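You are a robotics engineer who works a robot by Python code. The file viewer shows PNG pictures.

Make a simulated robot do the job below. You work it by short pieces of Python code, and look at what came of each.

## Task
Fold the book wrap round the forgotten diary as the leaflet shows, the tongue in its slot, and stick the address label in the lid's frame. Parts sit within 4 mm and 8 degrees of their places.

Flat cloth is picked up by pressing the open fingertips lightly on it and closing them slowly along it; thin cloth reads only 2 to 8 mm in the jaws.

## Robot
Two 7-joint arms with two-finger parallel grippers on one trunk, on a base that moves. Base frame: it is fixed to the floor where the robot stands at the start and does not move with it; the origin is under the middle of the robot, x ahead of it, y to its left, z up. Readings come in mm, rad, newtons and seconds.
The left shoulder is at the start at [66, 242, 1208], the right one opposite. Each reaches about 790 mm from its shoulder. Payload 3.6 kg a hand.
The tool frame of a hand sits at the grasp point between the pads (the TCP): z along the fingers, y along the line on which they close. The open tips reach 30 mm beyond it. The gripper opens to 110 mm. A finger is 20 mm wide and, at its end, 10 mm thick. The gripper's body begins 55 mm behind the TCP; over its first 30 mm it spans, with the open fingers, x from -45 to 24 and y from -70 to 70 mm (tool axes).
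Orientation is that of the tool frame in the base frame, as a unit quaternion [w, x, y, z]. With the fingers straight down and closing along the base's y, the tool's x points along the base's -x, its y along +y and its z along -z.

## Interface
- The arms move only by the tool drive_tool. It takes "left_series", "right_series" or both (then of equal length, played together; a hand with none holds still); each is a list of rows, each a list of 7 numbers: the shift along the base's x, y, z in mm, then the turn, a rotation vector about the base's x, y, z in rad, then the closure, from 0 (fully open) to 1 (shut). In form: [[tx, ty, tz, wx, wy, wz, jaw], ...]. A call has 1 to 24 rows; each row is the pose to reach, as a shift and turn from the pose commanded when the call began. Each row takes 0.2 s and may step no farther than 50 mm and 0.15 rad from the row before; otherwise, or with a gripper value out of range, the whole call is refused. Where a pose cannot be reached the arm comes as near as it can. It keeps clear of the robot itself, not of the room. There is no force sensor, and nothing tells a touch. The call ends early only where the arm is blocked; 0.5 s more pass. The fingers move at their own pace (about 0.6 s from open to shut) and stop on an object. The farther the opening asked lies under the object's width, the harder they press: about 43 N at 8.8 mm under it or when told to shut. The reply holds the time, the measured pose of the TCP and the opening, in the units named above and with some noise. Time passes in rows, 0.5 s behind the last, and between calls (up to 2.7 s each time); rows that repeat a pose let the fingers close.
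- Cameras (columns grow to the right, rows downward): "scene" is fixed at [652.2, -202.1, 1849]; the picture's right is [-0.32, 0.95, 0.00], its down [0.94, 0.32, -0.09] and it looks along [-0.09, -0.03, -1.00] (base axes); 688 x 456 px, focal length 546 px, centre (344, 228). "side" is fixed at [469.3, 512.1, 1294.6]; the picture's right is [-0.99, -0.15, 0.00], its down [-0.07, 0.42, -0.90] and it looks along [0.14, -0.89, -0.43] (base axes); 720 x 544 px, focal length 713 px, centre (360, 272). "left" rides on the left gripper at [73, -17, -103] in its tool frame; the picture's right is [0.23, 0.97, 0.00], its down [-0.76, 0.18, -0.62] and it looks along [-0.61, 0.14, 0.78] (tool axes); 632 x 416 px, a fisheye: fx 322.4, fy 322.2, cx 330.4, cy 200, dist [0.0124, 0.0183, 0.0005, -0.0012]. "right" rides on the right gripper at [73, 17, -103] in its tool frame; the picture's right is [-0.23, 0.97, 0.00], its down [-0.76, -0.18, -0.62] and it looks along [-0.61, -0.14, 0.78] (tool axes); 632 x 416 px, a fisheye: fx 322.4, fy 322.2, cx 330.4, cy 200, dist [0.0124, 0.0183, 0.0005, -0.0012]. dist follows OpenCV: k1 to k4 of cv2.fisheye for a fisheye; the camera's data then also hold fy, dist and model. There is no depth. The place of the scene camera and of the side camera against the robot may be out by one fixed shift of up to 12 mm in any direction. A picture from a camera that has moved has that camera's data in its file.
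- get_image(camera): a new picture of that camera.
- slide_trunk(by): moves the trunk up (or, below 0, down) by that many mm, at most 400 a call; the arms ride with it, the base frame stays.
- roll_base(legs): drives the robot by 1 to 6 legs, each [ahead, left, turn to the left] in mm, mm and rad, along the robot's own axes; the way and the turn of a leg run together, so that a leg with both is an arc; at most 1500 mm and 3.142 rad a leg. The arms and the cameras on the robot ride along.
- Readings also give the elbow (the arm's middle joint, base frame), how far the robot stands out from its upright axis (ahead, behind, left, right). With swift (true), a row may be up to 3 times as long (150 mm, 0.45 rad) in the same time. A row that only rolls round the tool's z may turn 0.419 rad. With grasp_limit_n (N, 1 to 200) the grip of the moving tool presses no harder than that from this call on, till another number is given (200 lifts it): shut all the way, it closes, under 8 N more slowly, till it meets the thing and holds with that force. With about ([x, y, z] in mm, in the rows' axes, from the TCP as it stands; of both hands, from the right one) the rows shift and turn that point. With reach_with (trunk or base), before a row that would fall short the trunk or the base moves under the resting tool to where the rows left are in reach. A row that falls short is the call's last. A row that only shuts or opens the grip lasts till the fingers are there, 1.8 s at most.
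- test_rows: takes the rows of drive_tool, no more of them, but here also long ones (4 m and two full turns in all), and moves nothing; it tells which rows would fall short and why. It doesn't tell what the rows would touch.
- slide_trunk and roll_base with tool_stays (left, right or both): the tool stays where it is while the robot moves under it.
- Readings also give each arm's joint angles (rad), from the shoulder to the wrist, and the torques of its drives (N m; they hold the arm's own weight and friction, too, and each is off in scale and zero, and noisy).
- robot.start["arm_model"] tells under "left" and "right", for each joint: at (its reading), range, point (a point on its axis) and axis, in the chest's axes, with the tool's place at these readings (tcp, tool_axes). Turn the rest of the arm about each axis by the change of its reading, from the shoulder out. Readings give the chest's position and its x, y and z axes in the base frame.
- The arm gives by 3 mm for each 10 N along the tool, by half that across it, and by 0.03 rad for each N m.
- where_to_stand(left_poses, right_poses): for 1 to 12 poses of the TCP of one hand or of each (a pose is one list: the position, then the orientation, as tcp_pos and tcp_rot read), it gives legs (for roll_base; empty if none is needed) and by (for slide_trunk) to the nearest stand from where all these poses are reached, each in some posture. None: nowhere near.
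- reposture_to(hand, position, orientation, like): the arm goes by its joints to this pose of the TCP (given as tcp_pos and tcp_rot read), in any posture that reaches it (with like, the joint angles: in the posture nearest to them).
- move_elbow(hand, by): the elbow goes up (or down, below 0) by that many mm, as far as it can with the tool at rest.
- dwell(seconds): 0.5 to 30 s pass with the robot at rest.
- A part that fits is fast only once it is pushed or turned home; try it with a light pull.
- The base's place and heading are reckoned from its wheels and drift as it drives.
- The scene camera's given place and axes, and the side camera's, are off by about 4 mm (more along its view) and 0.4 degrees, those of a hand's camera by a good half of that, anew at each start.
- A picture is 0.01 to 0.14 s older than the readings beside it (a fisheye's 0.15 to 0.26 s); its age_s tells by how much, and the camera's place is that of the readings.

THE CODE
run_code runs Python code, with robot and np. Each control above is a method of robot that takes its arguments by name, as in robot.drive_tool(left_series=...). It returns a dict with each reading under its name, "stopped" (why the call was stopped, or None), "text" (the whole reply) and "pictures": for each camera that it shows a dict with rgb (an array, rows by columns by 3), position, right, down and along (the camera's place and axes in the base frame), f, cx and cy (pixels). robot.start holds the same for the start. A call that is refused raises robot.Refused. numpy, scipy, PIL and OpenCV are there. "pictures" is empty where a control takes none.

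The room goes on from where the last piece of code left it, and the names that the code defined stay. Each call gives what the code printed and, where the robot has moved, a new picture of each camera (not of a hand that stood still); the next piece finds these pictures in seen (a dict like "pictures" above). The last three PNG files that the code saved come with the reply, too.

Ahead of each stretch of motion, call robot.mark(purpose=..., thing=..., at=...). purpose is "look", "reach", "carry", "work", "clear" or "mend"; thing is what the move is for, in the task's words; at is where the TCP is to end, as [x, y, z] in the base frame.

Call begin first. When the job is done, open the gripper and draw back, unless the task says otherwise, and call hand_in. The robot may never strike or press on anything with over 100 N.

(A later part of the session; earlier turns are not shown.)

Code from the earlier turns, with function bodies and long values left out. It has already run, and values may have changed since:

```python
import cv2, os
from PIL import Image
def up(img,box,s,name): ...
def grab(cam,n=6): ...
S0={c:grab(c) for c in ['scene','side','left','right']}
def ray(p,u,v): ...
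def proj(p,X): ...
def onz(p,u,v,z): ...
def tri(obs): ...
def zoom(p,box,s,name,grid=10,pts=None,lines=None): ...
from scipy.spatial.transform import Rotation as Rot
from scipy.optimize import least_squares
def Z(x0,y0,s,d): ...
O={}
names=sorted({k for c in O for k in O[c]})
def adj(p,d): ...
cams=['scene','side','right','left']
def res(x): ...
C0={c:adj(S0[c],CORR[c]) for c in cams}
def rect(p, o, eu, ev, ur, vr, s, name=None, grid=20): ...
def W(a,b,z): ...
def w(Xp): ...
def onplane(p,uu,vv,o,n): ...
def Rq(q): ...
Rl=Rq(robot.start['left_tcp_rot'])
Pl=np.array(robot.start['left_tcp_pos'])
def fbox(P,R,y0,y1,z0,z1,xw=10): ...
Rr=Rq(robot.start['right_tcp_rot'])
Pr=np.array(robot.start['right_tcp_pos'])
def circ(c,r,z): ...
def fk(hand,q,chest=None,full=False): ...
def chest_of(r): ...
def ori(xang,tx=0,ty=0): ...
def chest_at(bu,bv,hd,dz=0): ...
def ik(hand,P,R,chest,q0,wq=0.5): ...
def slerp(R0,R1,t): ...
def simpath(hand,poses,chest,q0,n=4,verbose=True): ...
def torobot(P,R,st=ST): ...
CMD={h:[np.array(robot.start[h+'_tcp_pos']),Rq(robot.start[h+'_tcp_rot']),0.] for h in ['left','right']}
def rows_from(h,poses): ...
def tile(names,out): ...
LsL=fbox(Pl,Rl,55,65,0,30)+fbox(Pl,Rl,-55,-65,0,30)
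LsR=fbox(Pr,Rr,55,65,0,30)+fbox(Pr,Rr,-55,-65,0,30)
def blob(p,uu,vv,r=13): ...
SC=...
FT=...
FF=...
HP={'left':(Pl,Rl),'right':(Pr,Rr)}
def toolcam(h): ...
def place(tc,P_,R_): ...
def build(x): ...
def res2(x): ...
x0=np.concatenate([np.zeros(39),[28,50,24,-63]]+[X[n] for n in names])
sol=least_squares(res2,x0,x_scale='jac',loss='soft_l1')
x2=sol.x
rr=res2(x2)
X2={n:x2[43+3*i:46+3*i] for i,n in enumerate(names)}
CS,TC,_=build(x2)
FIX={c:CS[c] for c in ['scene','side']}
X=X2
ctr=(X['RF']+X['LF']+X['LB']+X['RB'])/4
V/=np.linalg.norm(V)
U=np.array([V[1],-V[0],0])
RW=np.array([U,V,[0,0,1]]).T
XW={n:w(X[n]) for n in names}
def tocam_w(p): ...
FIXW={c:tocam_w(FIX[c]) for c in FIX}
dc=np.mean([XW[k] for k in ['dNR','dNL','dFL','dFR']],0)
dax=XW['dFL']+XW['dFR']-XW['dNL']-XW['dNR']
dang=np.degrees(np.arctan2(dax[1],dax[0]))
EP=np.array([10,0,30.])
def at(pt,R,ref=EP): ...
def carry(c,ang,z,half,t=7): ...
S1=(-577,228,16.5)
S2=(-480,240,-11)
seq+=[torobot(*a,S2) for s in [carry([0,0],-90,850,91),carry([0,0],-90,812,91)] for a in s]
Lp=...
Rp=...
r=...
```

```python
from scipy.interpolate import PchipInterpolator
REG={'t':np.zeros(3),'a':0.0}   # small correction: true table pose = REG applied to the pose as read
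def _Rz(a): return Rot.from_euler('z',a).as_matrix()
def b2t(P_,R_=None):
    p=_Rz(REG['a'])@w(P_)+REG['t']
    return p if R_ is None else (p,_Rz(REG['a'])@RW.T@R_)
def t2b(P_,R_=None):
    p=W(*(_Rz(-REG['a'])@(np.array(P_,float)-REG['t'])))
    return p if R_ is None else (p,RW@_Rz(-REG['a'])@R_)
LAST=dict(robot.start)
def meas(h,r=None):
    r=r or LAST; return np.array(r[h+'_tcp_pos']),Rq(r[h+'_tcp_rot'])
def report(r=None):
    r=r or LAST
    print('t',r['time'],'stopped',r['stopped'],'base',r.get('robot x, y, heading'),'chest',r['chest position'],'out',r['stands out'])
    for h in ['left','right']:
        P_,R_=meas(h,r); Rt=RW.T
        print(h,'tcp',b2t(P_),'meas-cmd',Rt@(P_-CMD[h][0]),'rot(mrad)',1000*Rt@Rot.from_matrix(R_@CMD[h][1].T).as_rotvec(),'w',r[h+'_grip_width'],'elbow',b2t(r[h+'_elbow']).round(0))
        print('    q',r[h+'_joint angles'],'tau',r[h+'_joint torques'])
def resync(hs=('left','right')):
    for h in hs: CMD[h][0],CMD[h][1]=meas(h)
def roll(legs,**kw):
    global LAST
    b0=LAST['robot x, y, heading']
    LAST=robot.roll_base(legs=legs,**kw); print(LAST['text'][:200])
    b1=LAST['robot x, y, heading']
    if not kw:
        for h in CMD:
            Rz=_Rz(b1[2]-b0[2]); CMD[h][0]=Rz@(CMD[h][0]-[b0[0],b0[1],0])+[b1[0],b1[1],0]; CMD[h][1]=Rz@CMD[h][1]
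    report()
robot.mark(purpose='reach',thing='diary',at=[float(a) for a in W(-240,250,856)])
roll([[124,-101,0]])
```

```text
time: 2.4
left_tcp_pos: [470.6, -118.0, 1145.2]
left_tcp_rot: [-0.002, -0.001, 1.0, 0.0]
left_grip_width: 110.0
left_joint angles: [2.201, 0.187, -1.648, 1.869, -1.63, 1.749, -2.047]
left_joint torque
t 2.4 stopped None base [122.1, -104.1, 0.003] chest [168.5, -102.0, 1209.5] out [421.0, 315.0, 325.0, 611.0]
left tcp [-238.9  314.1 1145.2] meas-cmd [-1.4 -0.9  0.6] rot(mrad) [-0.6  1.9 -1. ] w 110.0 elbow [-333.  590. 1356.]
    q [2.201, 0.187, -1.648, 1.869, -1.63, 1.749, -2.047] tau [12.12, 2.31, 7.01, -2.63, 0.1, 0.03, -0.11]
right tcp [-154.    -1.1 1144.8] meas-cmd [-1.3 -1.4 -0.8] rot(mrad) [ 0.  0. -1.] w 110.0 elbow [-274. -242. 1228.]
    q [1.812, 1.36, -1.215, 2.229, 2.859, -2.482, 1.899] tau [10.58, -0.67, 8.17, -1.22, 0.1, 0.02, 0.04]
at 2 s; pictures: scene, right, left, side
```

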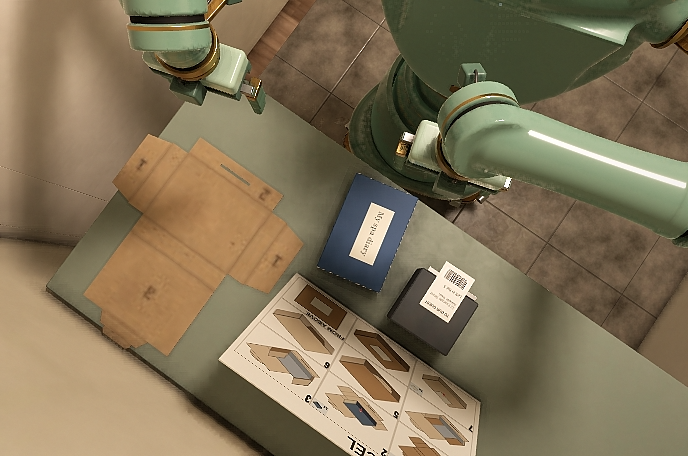

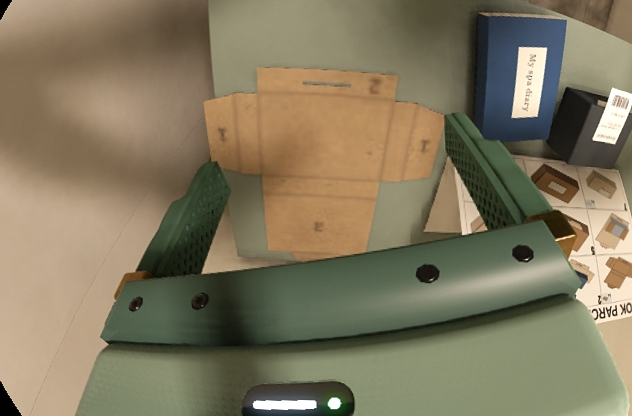

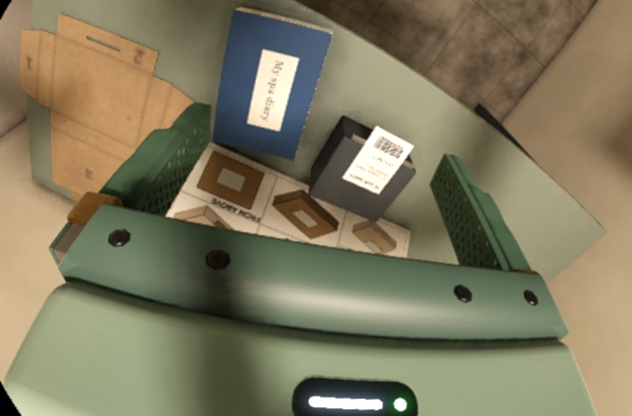

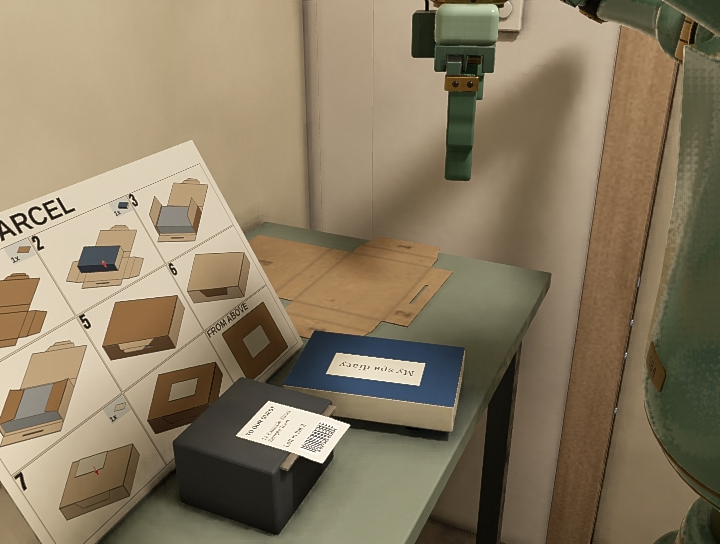

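```python
from scipy.spatial.transform import RotationSpline
def cur(h): return b2t(CMD[h][0],CMD[h][1])
def jw(width): return 1-width/110
def dense(h,keys,N=40,smooth=True):
    P0,R0=cur(h); Ps=[P0]; Rs=[R0]; Js=[CMD[h][2]]
    for k in keys:
        Ps.append(np.array(k[0],float)); Rs.append(k[1]); Js.append(k[2] if len(k)>2 else Js[-1])
    n=len(Ps)-1; s=np.linspace(0,n,n*N+1)
    Pd=PchipInterpolator(np.arange(n+1),np.array(Ps))(s) if smooth and n>1 else np.array([np.interp(s,np.arange(n+1),np.array(Ps)[:,i]) for i in range(3)]).T
    Rd=[slerp(Rs[min(int(t),n-1)],Rs[min(int(t),n-1)+1],t-min(int(t),n-1)) for t in s]
    return Pd,Rd,np.interp(s,np.arange(n+1),Js)
def plan(left=None,right=None,v=35,wv=0.135,smooth=True,N=40,ramp=True):
    D={h:dense(h,k,N,smooth) for h,k in (('left',left),('right',right)) if k}
    cost=0
    for h,(Pd,Rd,Jd) in D.items():
        dp=np.linalg.norm(np.diff(Pd,axis=0),axis=1); da=(Rot.from_matrix(Rd[1:])*Rot.from_matrix(Rd[:-1]).inv()).magnitude()
        vv=np.repeat(v,N) if np.ndim(v) else v
        cost=np.maximum(cost,np.maximum(np.maximum(dp/vv,da/wv),np.abs(np.diff(Jd))/0.34))
    T=np.concatenate([[0],np.cumsum(cost+1e-9)]); tot=T[-1]
    if ramp and tot>2.5:
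        n=int(np.ceil(tot+1.0)); st=np.ones(n); st[0]=st[-1]=0.5
    else: n=max(1,int(np.ceil(tot-1e-3))); st=np.ones(n)
    ts=np.cumsum(st)/st.sum()*tot; idx=np.interp(ts,T,np.arange(len(T)))
    out={}
    for h,(Pd,Rd,Jd) in D.items():
        L=[]
        for f in idx:
            i=min(int(f),len(T)-2); a=f-i
            L.append((Pd[i]*(1-a)+Pd[i+1]*a,slerp(Rd[i],Rd[i+1],a),float(np.clip(Jd[i]*(1-a)+Jd[i+1]*a,0,1))))
        out[h]=L
    return out
def run(pl,test=False,quiet=False,**kw):
    global LAST
    n=len(next(iter(pl.values())))
    if test:
        ii=np.unique(np.linspace(0,n-1,min(n,24)).round().astype(int))
        r=robot.test_rows(**{h+'_series':rows_from(h,[(*t2b(L[i][0],L[i][1]),L[i][2]) for i in ii]) for h,L in pl.items()})
        print('test',n,'rows:',r['text']); return 'every row is in reach' in r['text']
    nc=int(np.ceil(n/24)); cuts=np.linspace(0,n,nc+1).round().astype(int)
    for a,b in zip(cuts[:-1],cuts[1:]):
        B={h:[(*t2b(p[0],p[1]),p[2]) for p in L[a:b]] for h,L in pl.items()}
        LAST=robot.drive_tool(**{h+'_series':rows_from(h,B[h]) for h in B},**kw)
        for h in B: CMD[h]=list(B[h][-1])
        extra=[l for l in LAST['text'].split('\n') if not any(l.startswith(k) for k in ['time','left_','right_','trunk travel','robot x','stands out','chest'])]
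        if extra: print('NOTE',extra)
        if LAST['stopped']: print('STOPPED',LAST['stopped']); break
    if not quiet: report()
    return not LAST['stopped']
def go(left=None,right=None,v=35,wv=0.135,smooth=True,check=True,quiet=False,ramp=True,**kw):
    pl=plan(left,right,v,wv,smooth,ramp=ramp)
    if check and not run(pl,test=True): return False
    return run(pl,quiet=quiet,**kw)
def mark(p,thing,pos): robot.mark(purpose=p,thing=thing,at=[float(round(a,1)) for a in t2b(pos)])
resync()
(Lg,Rg)=carry(dc,dang,885,112); J=jw(80)
Lk=[([-243,295,1075],ori(255,2),J/2),([-255,268,995],ori(314,5),J),(*Lg,J)]
Rk=[([-105,120,1090],ori(195,2),J/2),([-55,245,1005],ori(194,5),J),(*Rg,J)]
pl=plan(Lk,Rk,wv=0.14); print(len(pl['left']),Lg[0],Rg[0])
if run(pl,test=True):
    mark('reach','diary',Lg[0]); run(pl)
```

```text
23 [-265.9  245.   913.6] [-20.7 299.3 913.6]
test 23 rows: every row is in reach
NOTE ["left joints allow a turn about the tool's z of: [4.712, -1.92]", "right joints allow a turn about the tool's z of: [1.396, -4.712]"]
t 7.8 stopped None base [121.9, -103.9, 0.003] chest [169.0, -101.8, 1208.5] out [628.0, 315.0, 301.0, 362.0]
left tcp [-265.3  244.2  912.1] meas-cmd [ 0.6 -0.8 -1.5] rot(mrad) [-1.3 -2.3  2.7] w 80.5 elbow [-278.  525. 1160.]
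    q [1.567, -0.063, -1.819, 1.906, -2.421, 1.723, 1.424] tau [11.82, -1.28, 7.58, 1.34, 0.0, -0.05, -0.06]
right tcp [-22.1 299.2 913.6] meas-cmd [-1.4 -0.   0. ] rot(mrad) [-3.7 -3.1 -1. ] w 80.0 elbow [-154.   63. 1097.]
    q [1.304, 0.225, -1.204, 1.121, 1.925, -2.121, 1.618] tau [23.97, -0.21, 8.2, 2.02, 0.13, 0.04, 0.06]
at 8 s; pictures: scene, right, left, side
```

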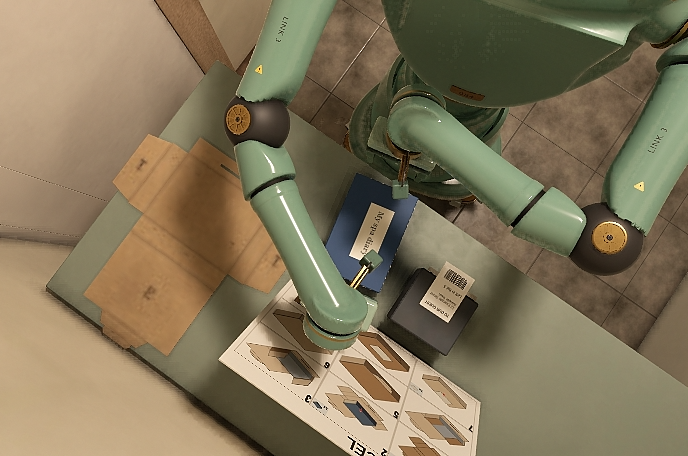

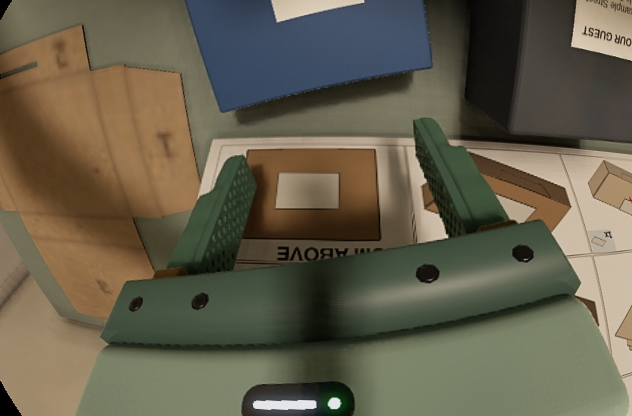

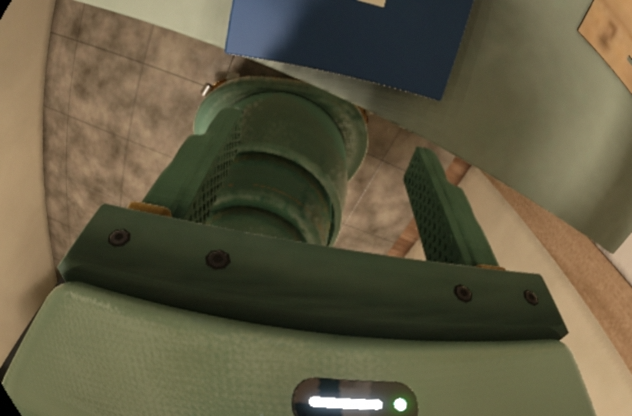

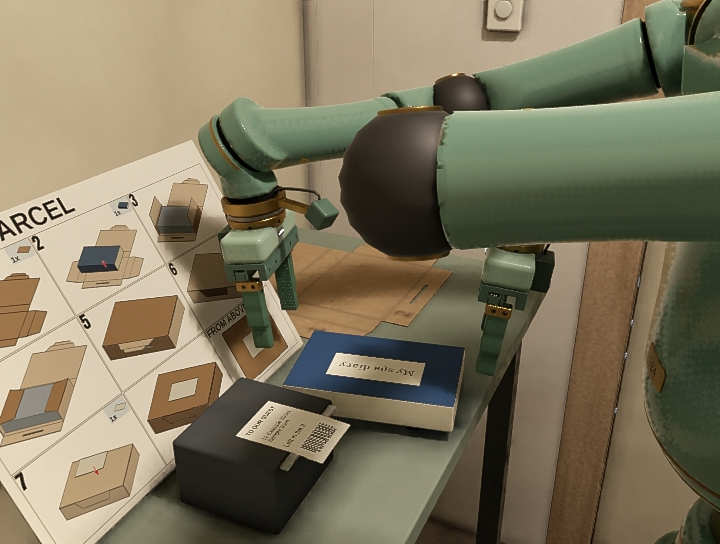

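```python
def hand_pose(h,p=None):
    Ps=[meas(h)[0]];Rs=[meas(h)[1]]
    if p is not None:
        t0=toolcam(h); A=np.array([t0[k] for k in ['right','down','along']]); B=np.array([p[k] for k in ['right','down','along']])
        R_=Rot.from_matrix(B.T@A).as_matrix(); Rs.append(R_); Ps.append(p['position']-R_@t0['position'])
    return b2t(np.mean(Ps,0),Rot.from_matrix(np.array(Rs)).mean().as_matrix())
HIST=[]
def snap(n=4):
    S={}
    for c in ['scene','side']: S[c]=dict(FIXW[c]); S[c]['rgb']=grab(c,n)['rgb']
    for h in ['left','right']:
        p=grab(h,n); hp=hand_pose(h,p); q=place(TC[h],*hp); q['rgb']=p['rgb']; q['hp']=hp; q['wd']=LAST[h+'_grip_width']; S[h]=q
    S['REG']=dict(REG); HIST.append(S); return S
def fingers(S,h):
    P_,R_=S[h]['hp']; a=S[h]['wd']/2
    return fbox(P_,R_,a,a+10,0,30)+fbox(P_,R_,-a,-a-10,0,30)
def loop(*ns): return [XW[n] for n in ns]+[XW[ns[0]]]
S=snap()
Ls=[loop('dNR','dNL','dFL','dFR'),loop('RF','LF','LB','RB'),[XW['fwR'],XW['fwL'],XW['LF']],[[-57,186,803],[57,186,803]]]
zoom(S['right'],(0,0,500,260),3,'a.png',lines=Ls+fingers(S,'right'))
zoom(S['left'],(150,0,632,260),3,'b.png',lines=Ls+fingers(S,'left'))
zoom(S['side'],(210,220,560,450),4.3,'c.png',lines=Ls+fingers(S,'left')+fingers(S,'right'))
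```

```text
at 8 s; pictures: a.png, b.png, c.png
```

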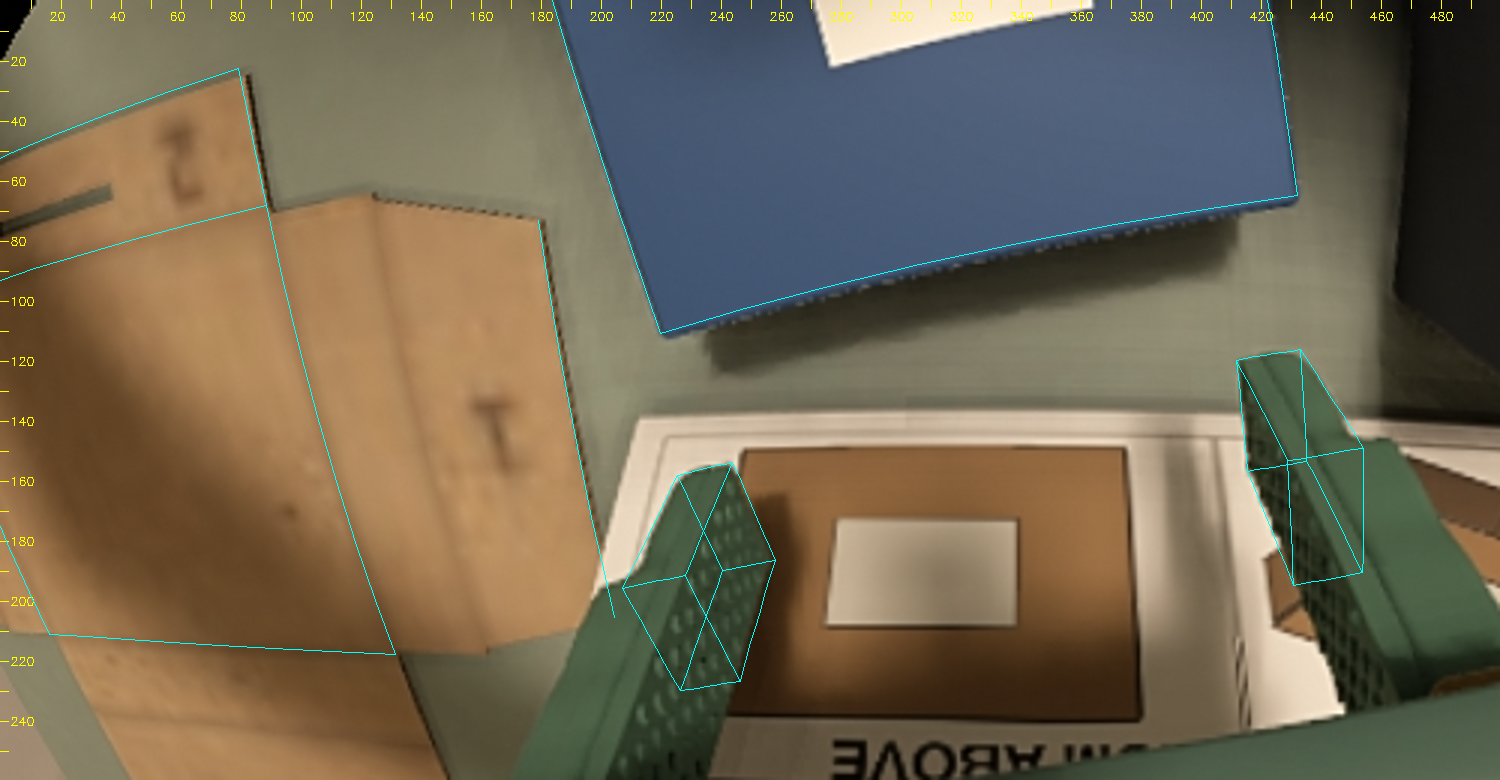

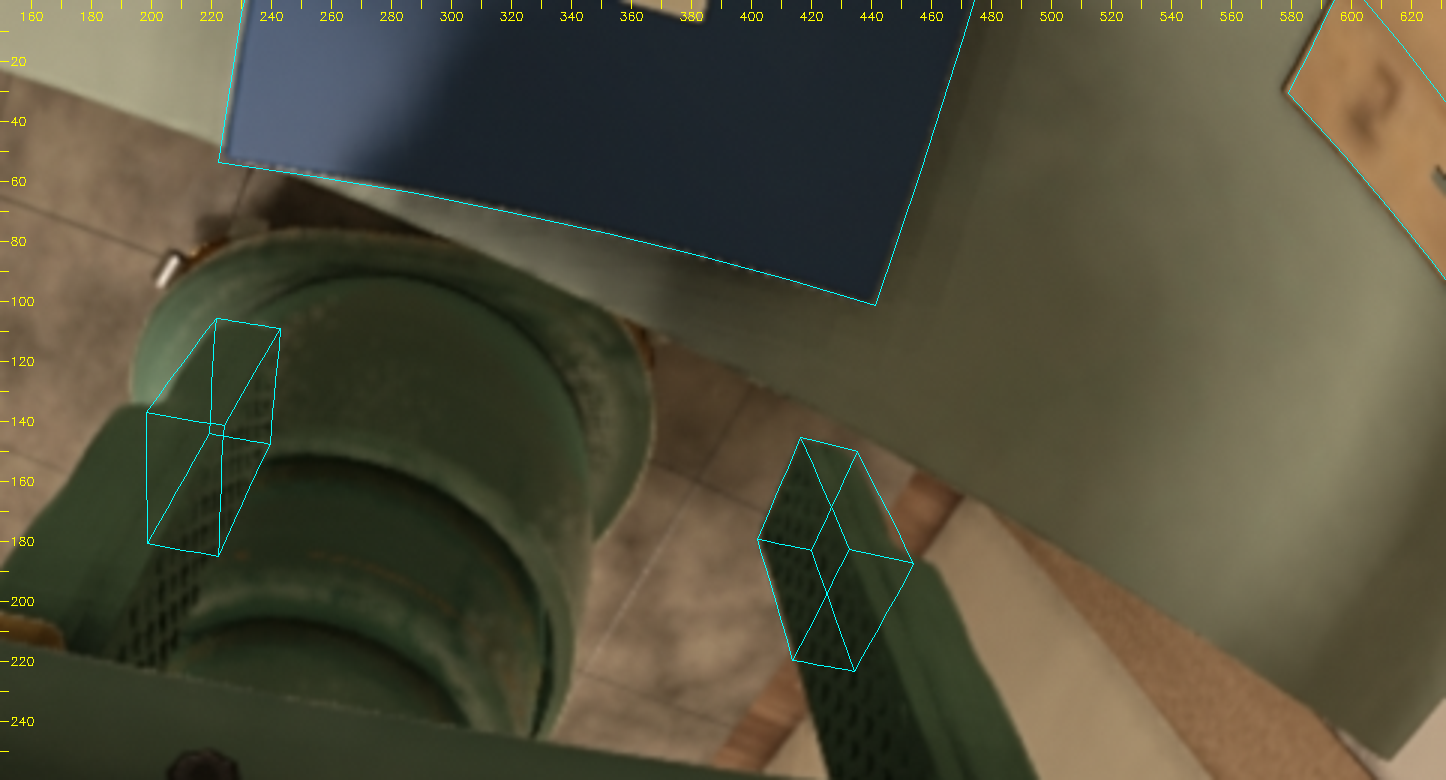

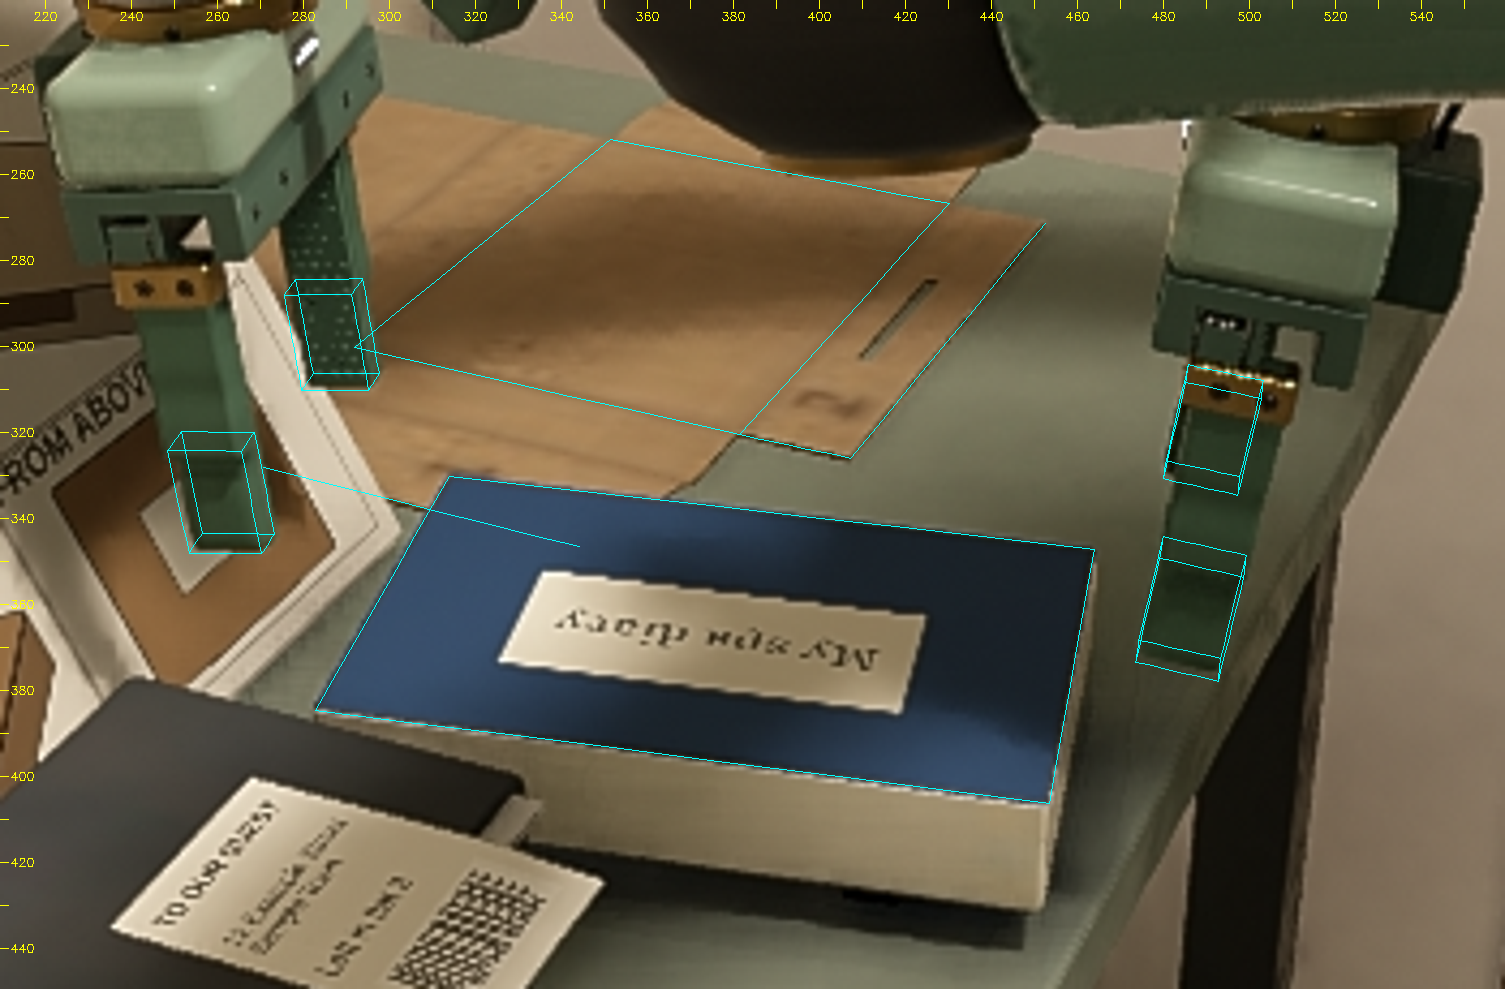

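```python
def blend(S=None,k=0.6,hs=('left','right')):
    for h in hs:
        P_,R_=t2b(*S[h]['hp']) if S else meas(h)
        CMD[h][0]=CMD[h][0]+k*(P_-CMD[h][0]); CMD[h][1]=slerp(CMD[h][1],R_,k)
blend(S)
dc2=dc+[0.4,0.1,0]
a=carry(dc2,dang,850,104); b=carry(dc2,dang,828,100); c=carry(dc2,dang,827,96); d=carry(dc2,dang,827,91)
mark('reach','diary',d[0][0])
go([a[0],b[0],c[0],d[0]],[a[1],b[1],c[1],d[1]],v=[25,16,4,3])
```

```text
test 7 rows: every row is in reach
NOTE ["left joints allow a turn about the tool's z of: [4.712, -1.92]", "right joints allow a turn about the tool's z of: [1.396, -4.538]"]
t 9.5 stopped None base [121.9, -103.9, 0.003] chest [168.9, -101.8, 1208.5] out [611.0, 315.0, 301.0, 364.0]
left tcp [-248.4  248.8  855.6] meas-cmd [-3.4 -0.8  0. ] rot(mrad) [-0.3 18.6 -1. ] w 80.5 elbow [-286.  524. 1125.]
    q [1.461, -0.061, -1.899, 1.763, -2.456, 1.613, 1.372] tau [14.66, 1.05, 8.43, -1.46, -2.0, -0.5, -0.13]
right tcp [-36.9 295.2 856.4] meas-cmd [3.8 0.4 0.8] rot(mrad) [ 1.6 -7.9 -1.2] w 80.0 elbow [-167.   52. 1065.]
    q [1.192, 0.234, -1.213, 1.134, 1.777, -1.99, 1.548] tau [17.43, -1.61, 5.74, 2.94, 2.32, 0.01, 0.07]
at 9 s; pictures: scene, right, left, side
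```

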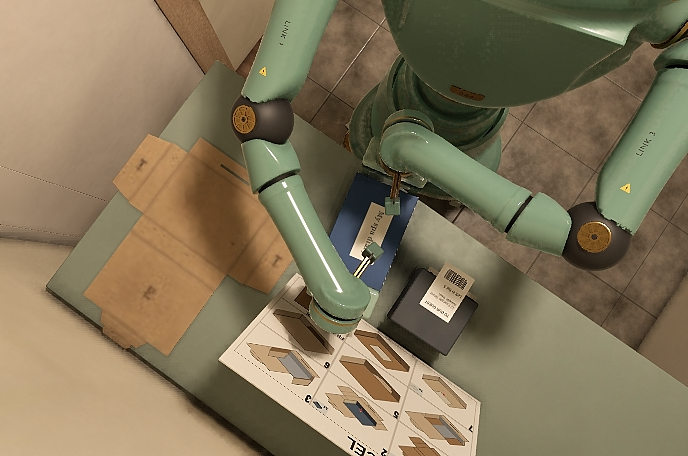

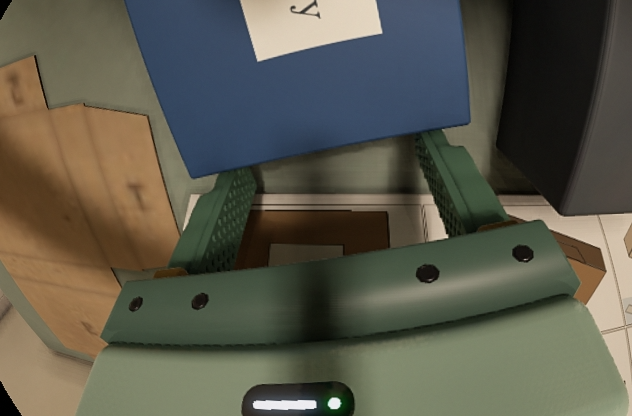

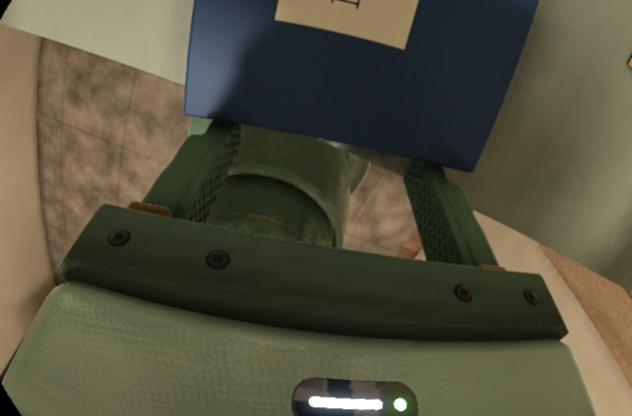

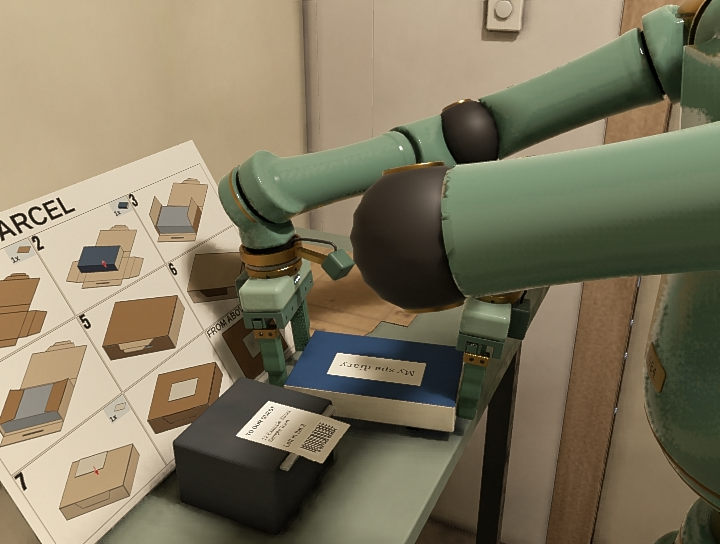

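```python
HALF=88.5
a=carry(dc2,dang,827,HALF); b=carry(dc2,dang,852,HALF)
mark('carry','diary',carry([0,0],-90,813,HALF)[0][0])
go([a[0],b[0]],[a[1],b[1]],v=[2.5,9],smooth=False)
```

```text
test 5 rows: every row is in reach
NOTE ["left joints allow a turn about the tool's z of: [4.712, -1.92]", "right joints allow a turn about the tool's z of: [1.396, -4.712]"]
t 10.8 stopped None base [121.9, -103.9, 0.003] chest [169.0, -102.0, 1208.5] out [608.0, 315.0, 301.0, 372.0]
left tcp [-242.8  251.   878.8] meas-cmd [-0.2  0.9 -1.8] rot(mrad) [ 1.6 10.8  1. ] w 80.5 elbow [-281.  526. 1140.]
    q [1.511, -0.054, -1.862, 1.792, -2.428, 1.646, 1.36] tau [12.4, -2.72, 7.37, 1.84, -0.12, -0.01, 0.05]
right tcp [-42.9 294.7 880.6] meas-cmd [0.3 0.4 0. ] rot(mrad) [1.7 0.4 0.7] w 80.0 elbow [-163.   47. 1074.]
    q [1.229, 0.262, -1.22, 1.204, 1.859, -2.053, 1.625] tau [23.91, -1.13, 8.47, 2.11, 0.25, -0.01, 0.02]
at 11 s; pictures: scene, right, left, side
```

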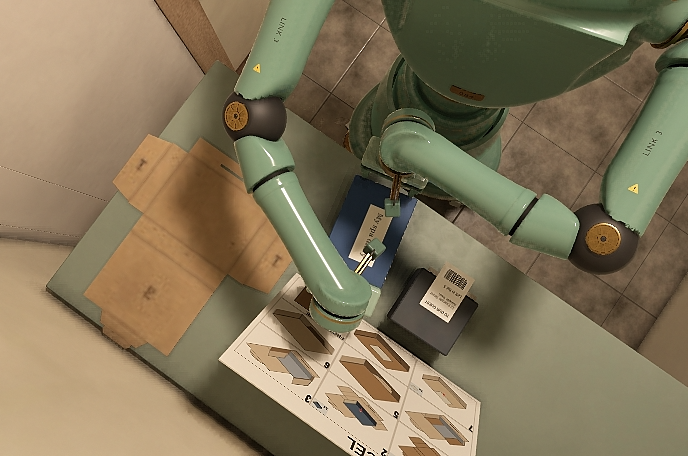

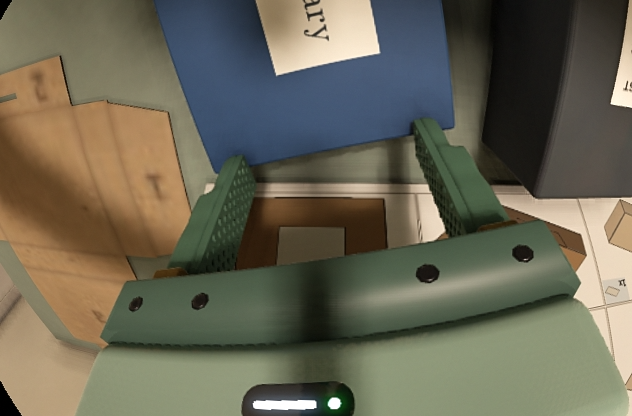

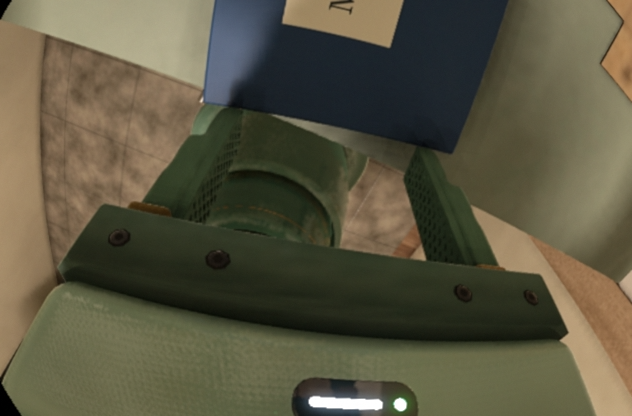

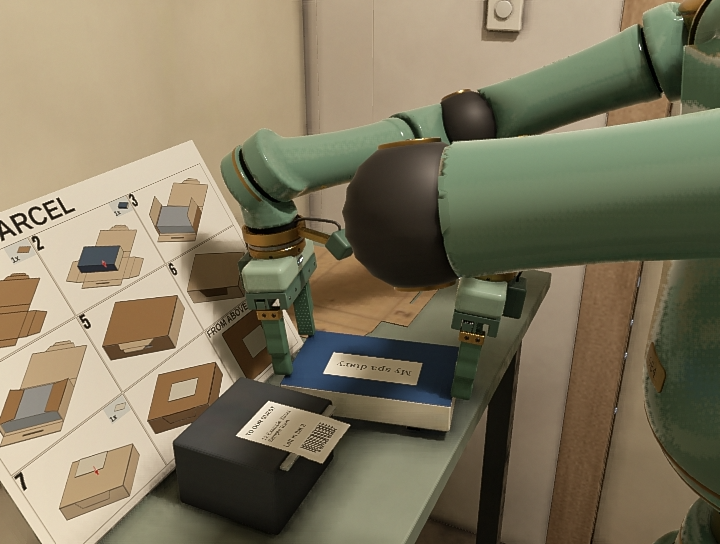

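```python
S=snap()
zoom(S['right'],(100,0,520,260),3.5,'a.png',lines=Ls+fingers(S,'right'))
zoom(S['left'],(150,0,550,260),3.5,'b.png',lines=Ls+fingers(S,'left'))
zoom(S['side'],(240,270,500,450),5.5,'c.png',lines=Ls)
print(LAST['text'])
```

```text
time: 10.8
left_tcp_pos: [448.9, -177.4, 878.8]
left_tcp_rot: [0.0, 0.998, -0.035, 0.056]
left_grip_width: 80.5
left_joint angles: [1.511, -0.054, -1.862, 1.792, -2.428, 1.646, 1.36]
left_joint torques: [12.4, -2.72, 7.37, 1.84, -0.12, -0.01, 0.05]
left_elbow: [490.8, 97.0, 1139.5]
right_tcp_pos: [652.9, -192.4, 880.6]
right_tcp_rot: [-0.061, 0.035, 0.998, 0.003]
right_grip_width: 80.0
right_joint angles: [1.229, 0.262, -1.22, 1.204, 1.859, -2.053, 1.625]
right_joint torques: [23.91, -1.13, 8.47, 2.11, 0.25, -0.01, 0.02]
right_elbow: [467.4, -396.1, 1074.2]
left joints allow a turn about the tool's z of: [4.712, -1.92]
right joints allow a turn about the tool's z of: [1.396, -4.712]
trunk travel left (down, up): [-323.0, 440.0]
robot x, y, heading: [121.9, -103.9, 0.003]
stands out: [608.0, 315.0, 301.0, 372.0]
chest position: [169.0, -102.0, 1208.5]
chest axes: [[0.9917, 0.0019, -0.1284], [-0.0019, 1.0, 0.0002], [0.1284, 0.0, 0.9917]]
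at 11 s; pictures: a.png, b.png, c.png
```

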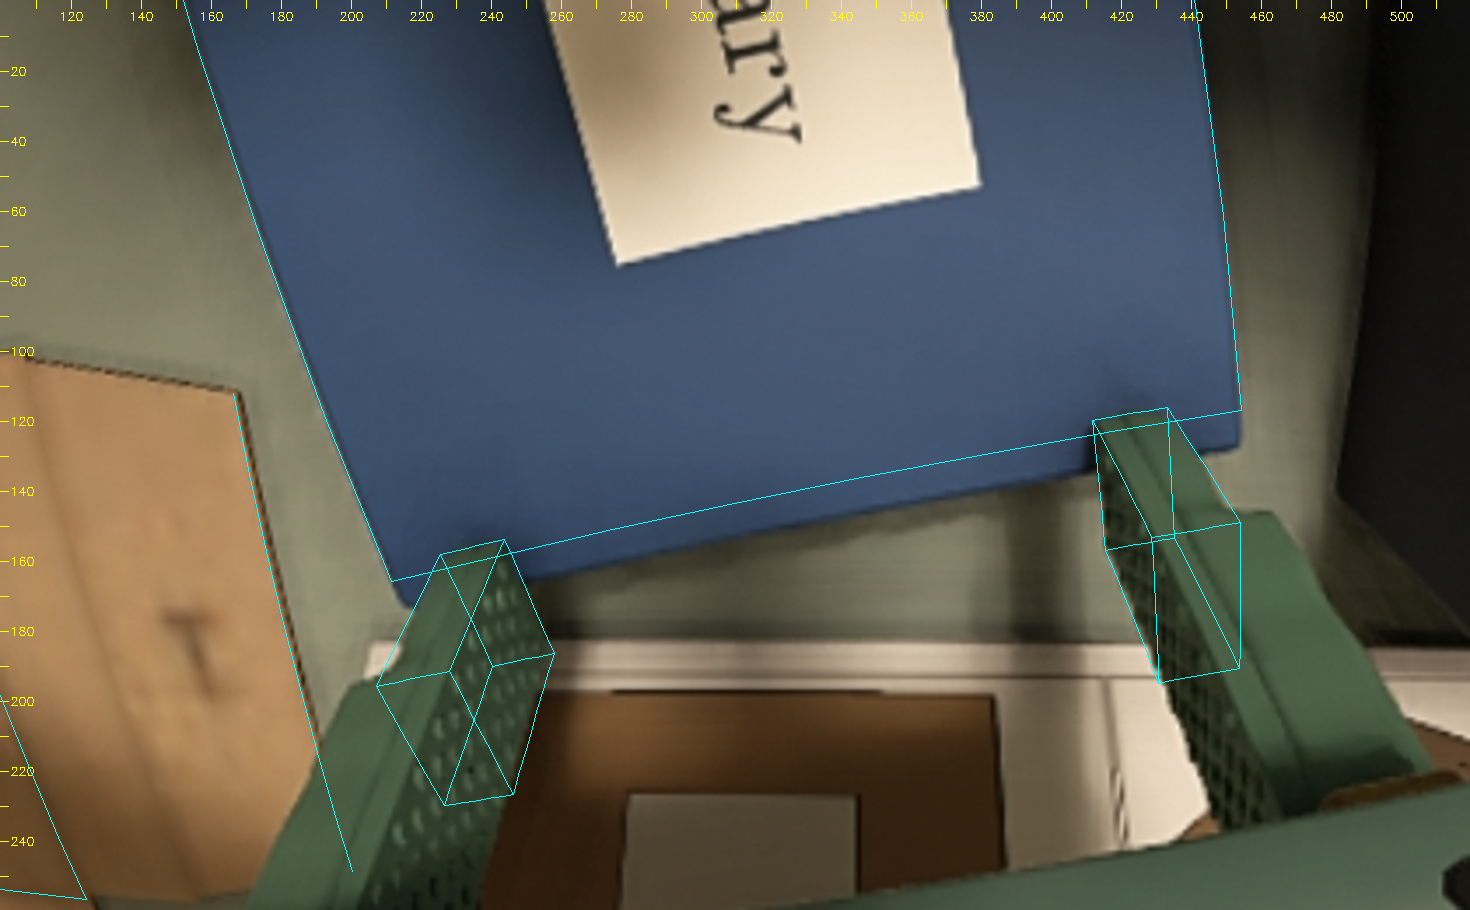

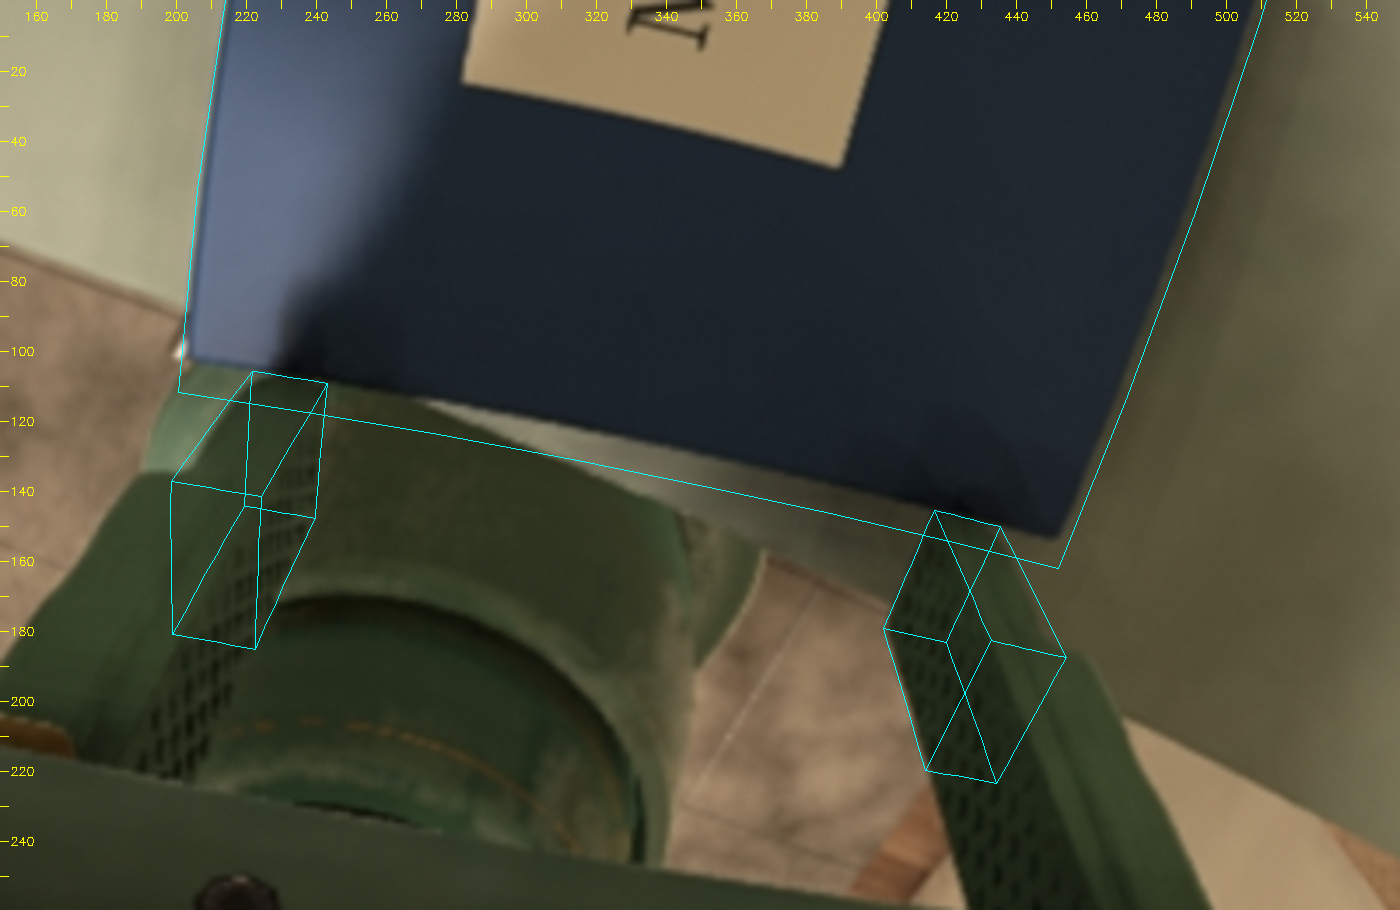

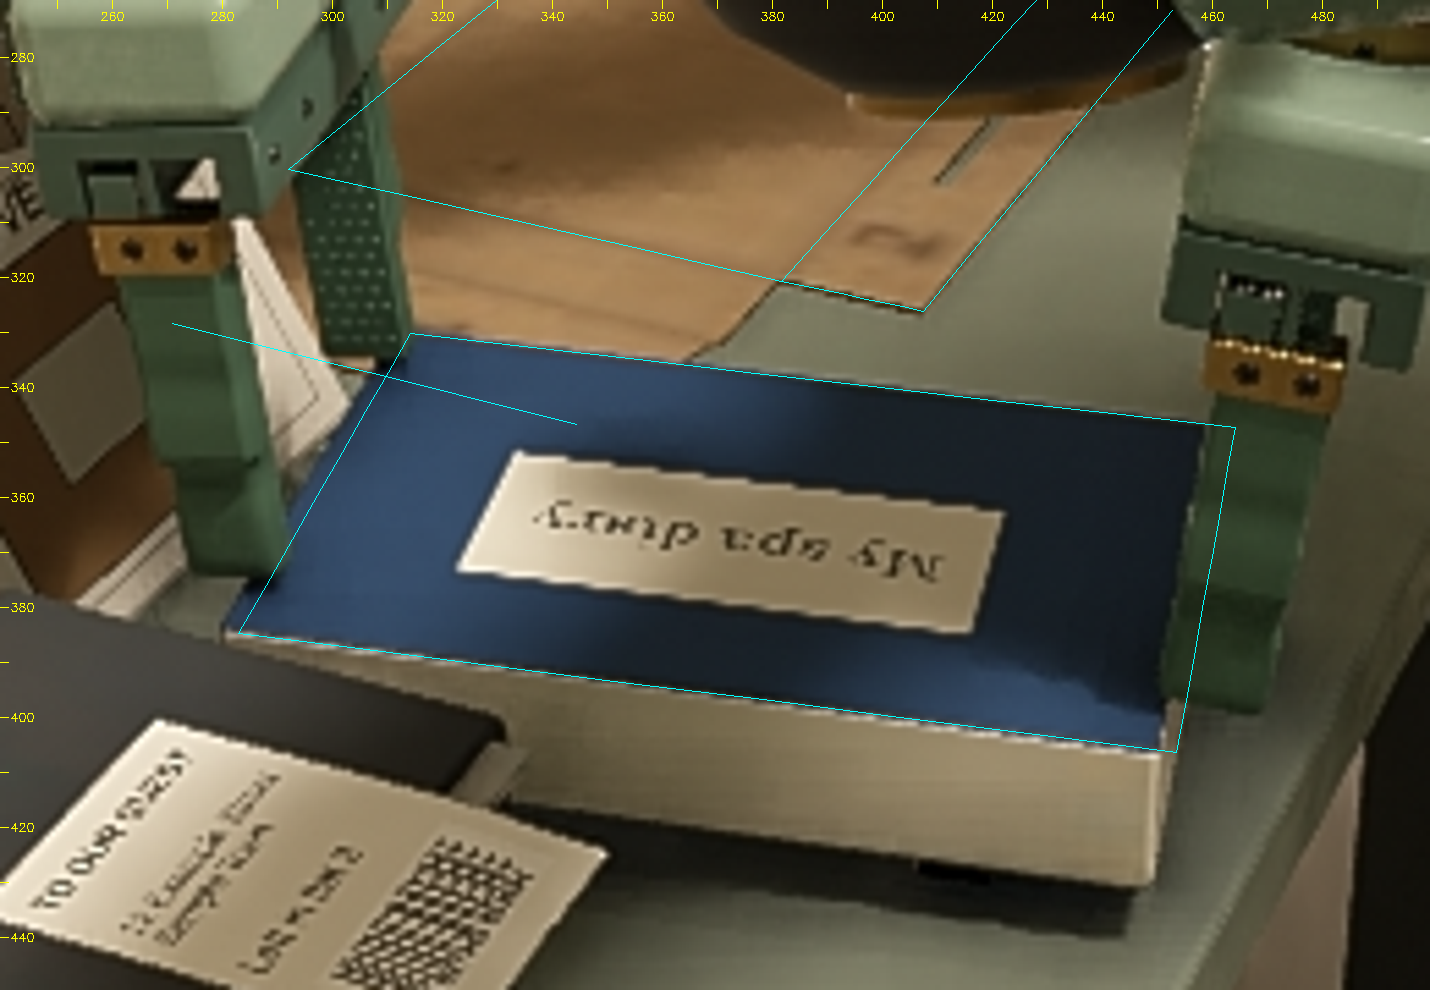

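```python
def px(S,c,x0,y0,s,X_,Y_,z): return onz(S[c],x0+(X_+.5)/s-.5,y0+(Y_+.5)/s-.5,z)
q=[px(S,'right',100,0,3.5,406,608,848),px(S,'right',100,0,3.5,1241,446,848),px(S,'left',150,0,3.5,189,358,848),px(S,'left',150,0,3.5,1056,539,848)]
print(np.array(q)); dc2=np.mean(q,0); e=q[0]+q[1]-q[2]-q[3]; dang2=np.degrees(np.arctan2(e[1],e[0])); DL=np.linalg.norm(e)/2; print(dc2,dang2,DL)
OP=70
def carry2(c,ang,z,half,t=22,op=OP):
    e=np.array([np.cos(np.radians(ang)),np.sin(np.radians(ang)),0]); c=np.array([c[0],c[1],z])
    return (*at(c-half*e,ori(ang+270,0,-t),(0,op/2,30)),jw(op)),(*at(c+half*e,ori(ang+270,0,t),(0,-op/2,30)),jw(op))
a=carry2(dc2,dang2,862,108); b=carry2(dc2,dang2,835,101); c=carry2(dc2,dang2,833,96); d=carry2(dc2,dang2,833,88)
mid=[(cur(h)[0]+[0,0,22],slerp(cur(h)[1],a[i][1],0.3),jw(75)) for i,h in enumerate(['left','right'])]
pl=plan([mid[0],a[0],b[0],c[0],d[0]],[mid[1],a[1],b[1],c[1],d[1]],v=[25,25,16,4,4])
print([np.array(k[0]) for k in (a[0],a[1],d[0],d[1])])
run(pl,test=True)
S1r=(*b2t([121.9,-103.9,0])[:2],16.7)
seq=[carry2(dc2,dang2,870,88),carry2([-140,265],-25,900,88)]
Lp=[d[0]]+[s[0] for s in seq]; Rp=[d[1]]+[s[1] for s in seq]
def rel(p,st,st0): 
    P_,R_=torobot(p[0],p[1],st); Rz=_Rz(np.radians(st0[2])); return (Rz@(P_+[2.4,3.3,0])+[st0[0],st0[1],0],Rz@R_,p[2])
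for s in [carry2([0,0],-90,860,88),carry2([0,0],-90,819,88)]:
    Lp.append(rel(s[0],S2,S1r)); Rp.append(rel(s[1],S2,S1r))
run({'left':[mid[0],a[0]]+Lp,'right':[mid[1],a[1]]+Rp},test=True)
def chest_now():
    cp,cR=chest_of(LAST); return b2t(cp,cR)
simpath('left',[p[:2] for p in [a[0]]+Lp],chest_now(),LAST['left_joint angles']);simpath('right',[p[:2] for p in [a[1]]+Rp],chest_now(),LAST['right_joint angles']);
```

```text
[[ -34.2  234.3  848. ]
 [ -60.1  352.8  848. ]
 [-243.8  311.9  848. ]
 [-217.8  194.8  848. ]]
[-139.   273.4  848. ] 12.353435316190831 187.96023893286883
[array([-223.7,  254.9,  902.9]), array([-54.2, 292. , 902.9]), array([-204.2,  259.2,  873.9]), array([-73.7, 287.7, 873.9])]
test 18 rows: every row is in reach
test 7 rows: every row is in reach
left [-223.7  254.9  902.9] err 0.0  1.87 -0.22 -2.11  1.89 -2.36  1.37  0.22 elbow [-272.  478. 1243.]
left [-204.2  259.2  873.9] err 0.0  1.80 -0.22 -2.17  1.80 -2.38  1.32  0.20 elbow [-270.  478. 1220.]
left [-204.2  259.2  910.9] err 0.0  1.88 -0.19 -2.10  1.85 -2.32  1.35  0.16 elbow [-273.  485. 1247.]
left [-200.5  293.2  940.9] err 0.0  2.01  0.04 -2.15  2.03 -2.25  0.97 -0.37 elbow [-290.  557. 1286.]
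left [-71.6 298.1 900.9] err 0.0  1.72  0.04 -2.05  1.32 -1.57  0.86 -1.98 elbow [-279.  557. 1200.]
left [-71.6 298.1 859.9] err 0.0  1.63  0.01 -2.08  1.24 -1.59  0.81 -1.99 elbow [-279.  548. 1171.]
right [-54.2 292.  902.9] err 0.0  1.22  0.13 -1.02  0.97  2.16 -2.49  0.21 elbow [-168.   83. 1074.]
right [-73.7 287.7 873.9] err 0.0  1.13  0.16 -1.01  1.06  2.09 -2.44  0.21 elbow [-178.   72. 1051.]
right [-73.7 287.7 910.9] err 0.0  1.21  0.20 -1.07  1.13  2.25 -2.49  0.33 elbow [-165.   63. 1072.]
right [-79.5 236.8 940.9] err 0.0  1.16  0.51 -1.02  1.51  2.25 -2.21  0.83 elbow [-166.  -36. 1073.]
right [ -9.6 179.8 900.9] err 0.0  1.03  0.64 -0.88  1.41  1.98 -1.90  0.98 elbow [-188.  -80. 1056.]
right [ -9.6 179.8 859.9] err 0.0  0.96  0.60 -0.87  1.33  1.88 -1.82  0.88 elbow [-196.  -72. 1038.]
at 11 s; pictures: scene, side
```

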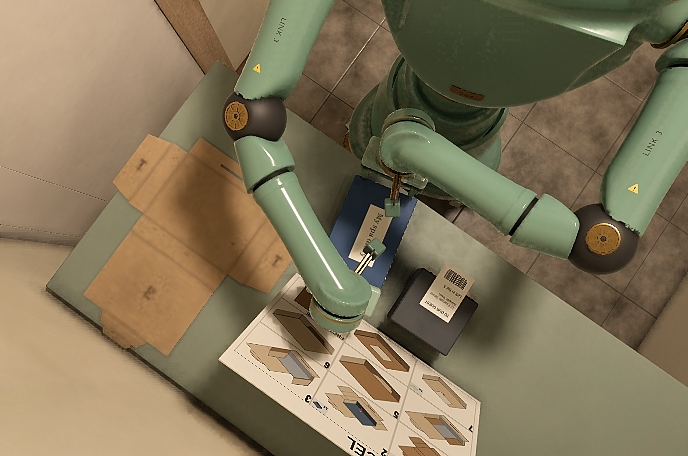

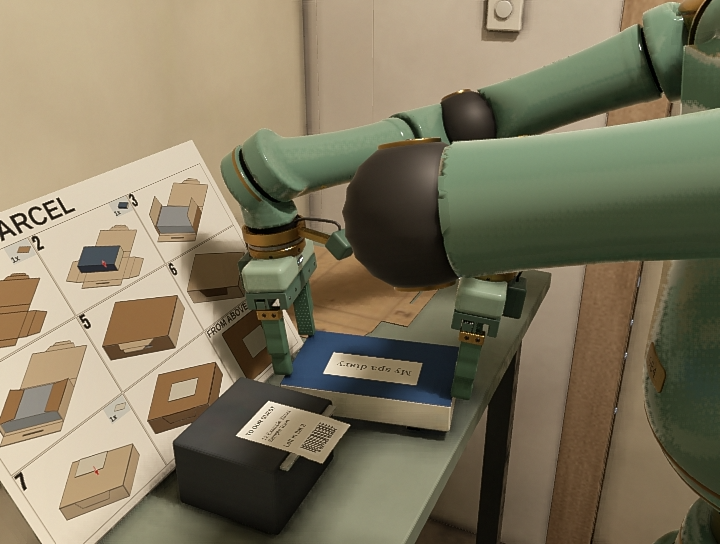

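```python
mark('mend','diary',d[0][0]); run(pl)
```

```text
NOTE ["left joints allow a turn about the tool's z of: [3.316, -3.142]", "right joints allow a turn about the tool's z of: [3.491, -3.316]"]
t 15.1 stopped None base [121.9, -103.9, 0.003] chest [169.3, -101.9, 1208.5] out [623.0, 315.0, 305.0, 348.0]
left tcp [-210.1  257.3  873.7] meas-cmd [-5.9 -1.9 -0.2] rot(mrad) [-0.8 30.5  1. ] w 71.5 elbow [-272.  482. 1218.]
    q [1.787, -0.216, -2.155, 1.798, -2.367, 1.328, 0.171] tau [17.91, 4.48, 6.3, -6.35, -2.68, 0.73, 0.03]
right tcp [-69.3 287.3 873.7] meas-cmd [ 4.4 -0.4 -0.2] rot(mrad) [  2.6 -18.2  -4.2] w 72.2 elbow [-176.   67. 1053.]
    q [1.134, 0.169, -1.021, 1.066, 2.068, -2.417, 0.197] tau [16.38, -3.26, 4.38, 3.35, 3.8, 0.58, -0.04]
at 15 s; pictures: scene, right, left, side
```

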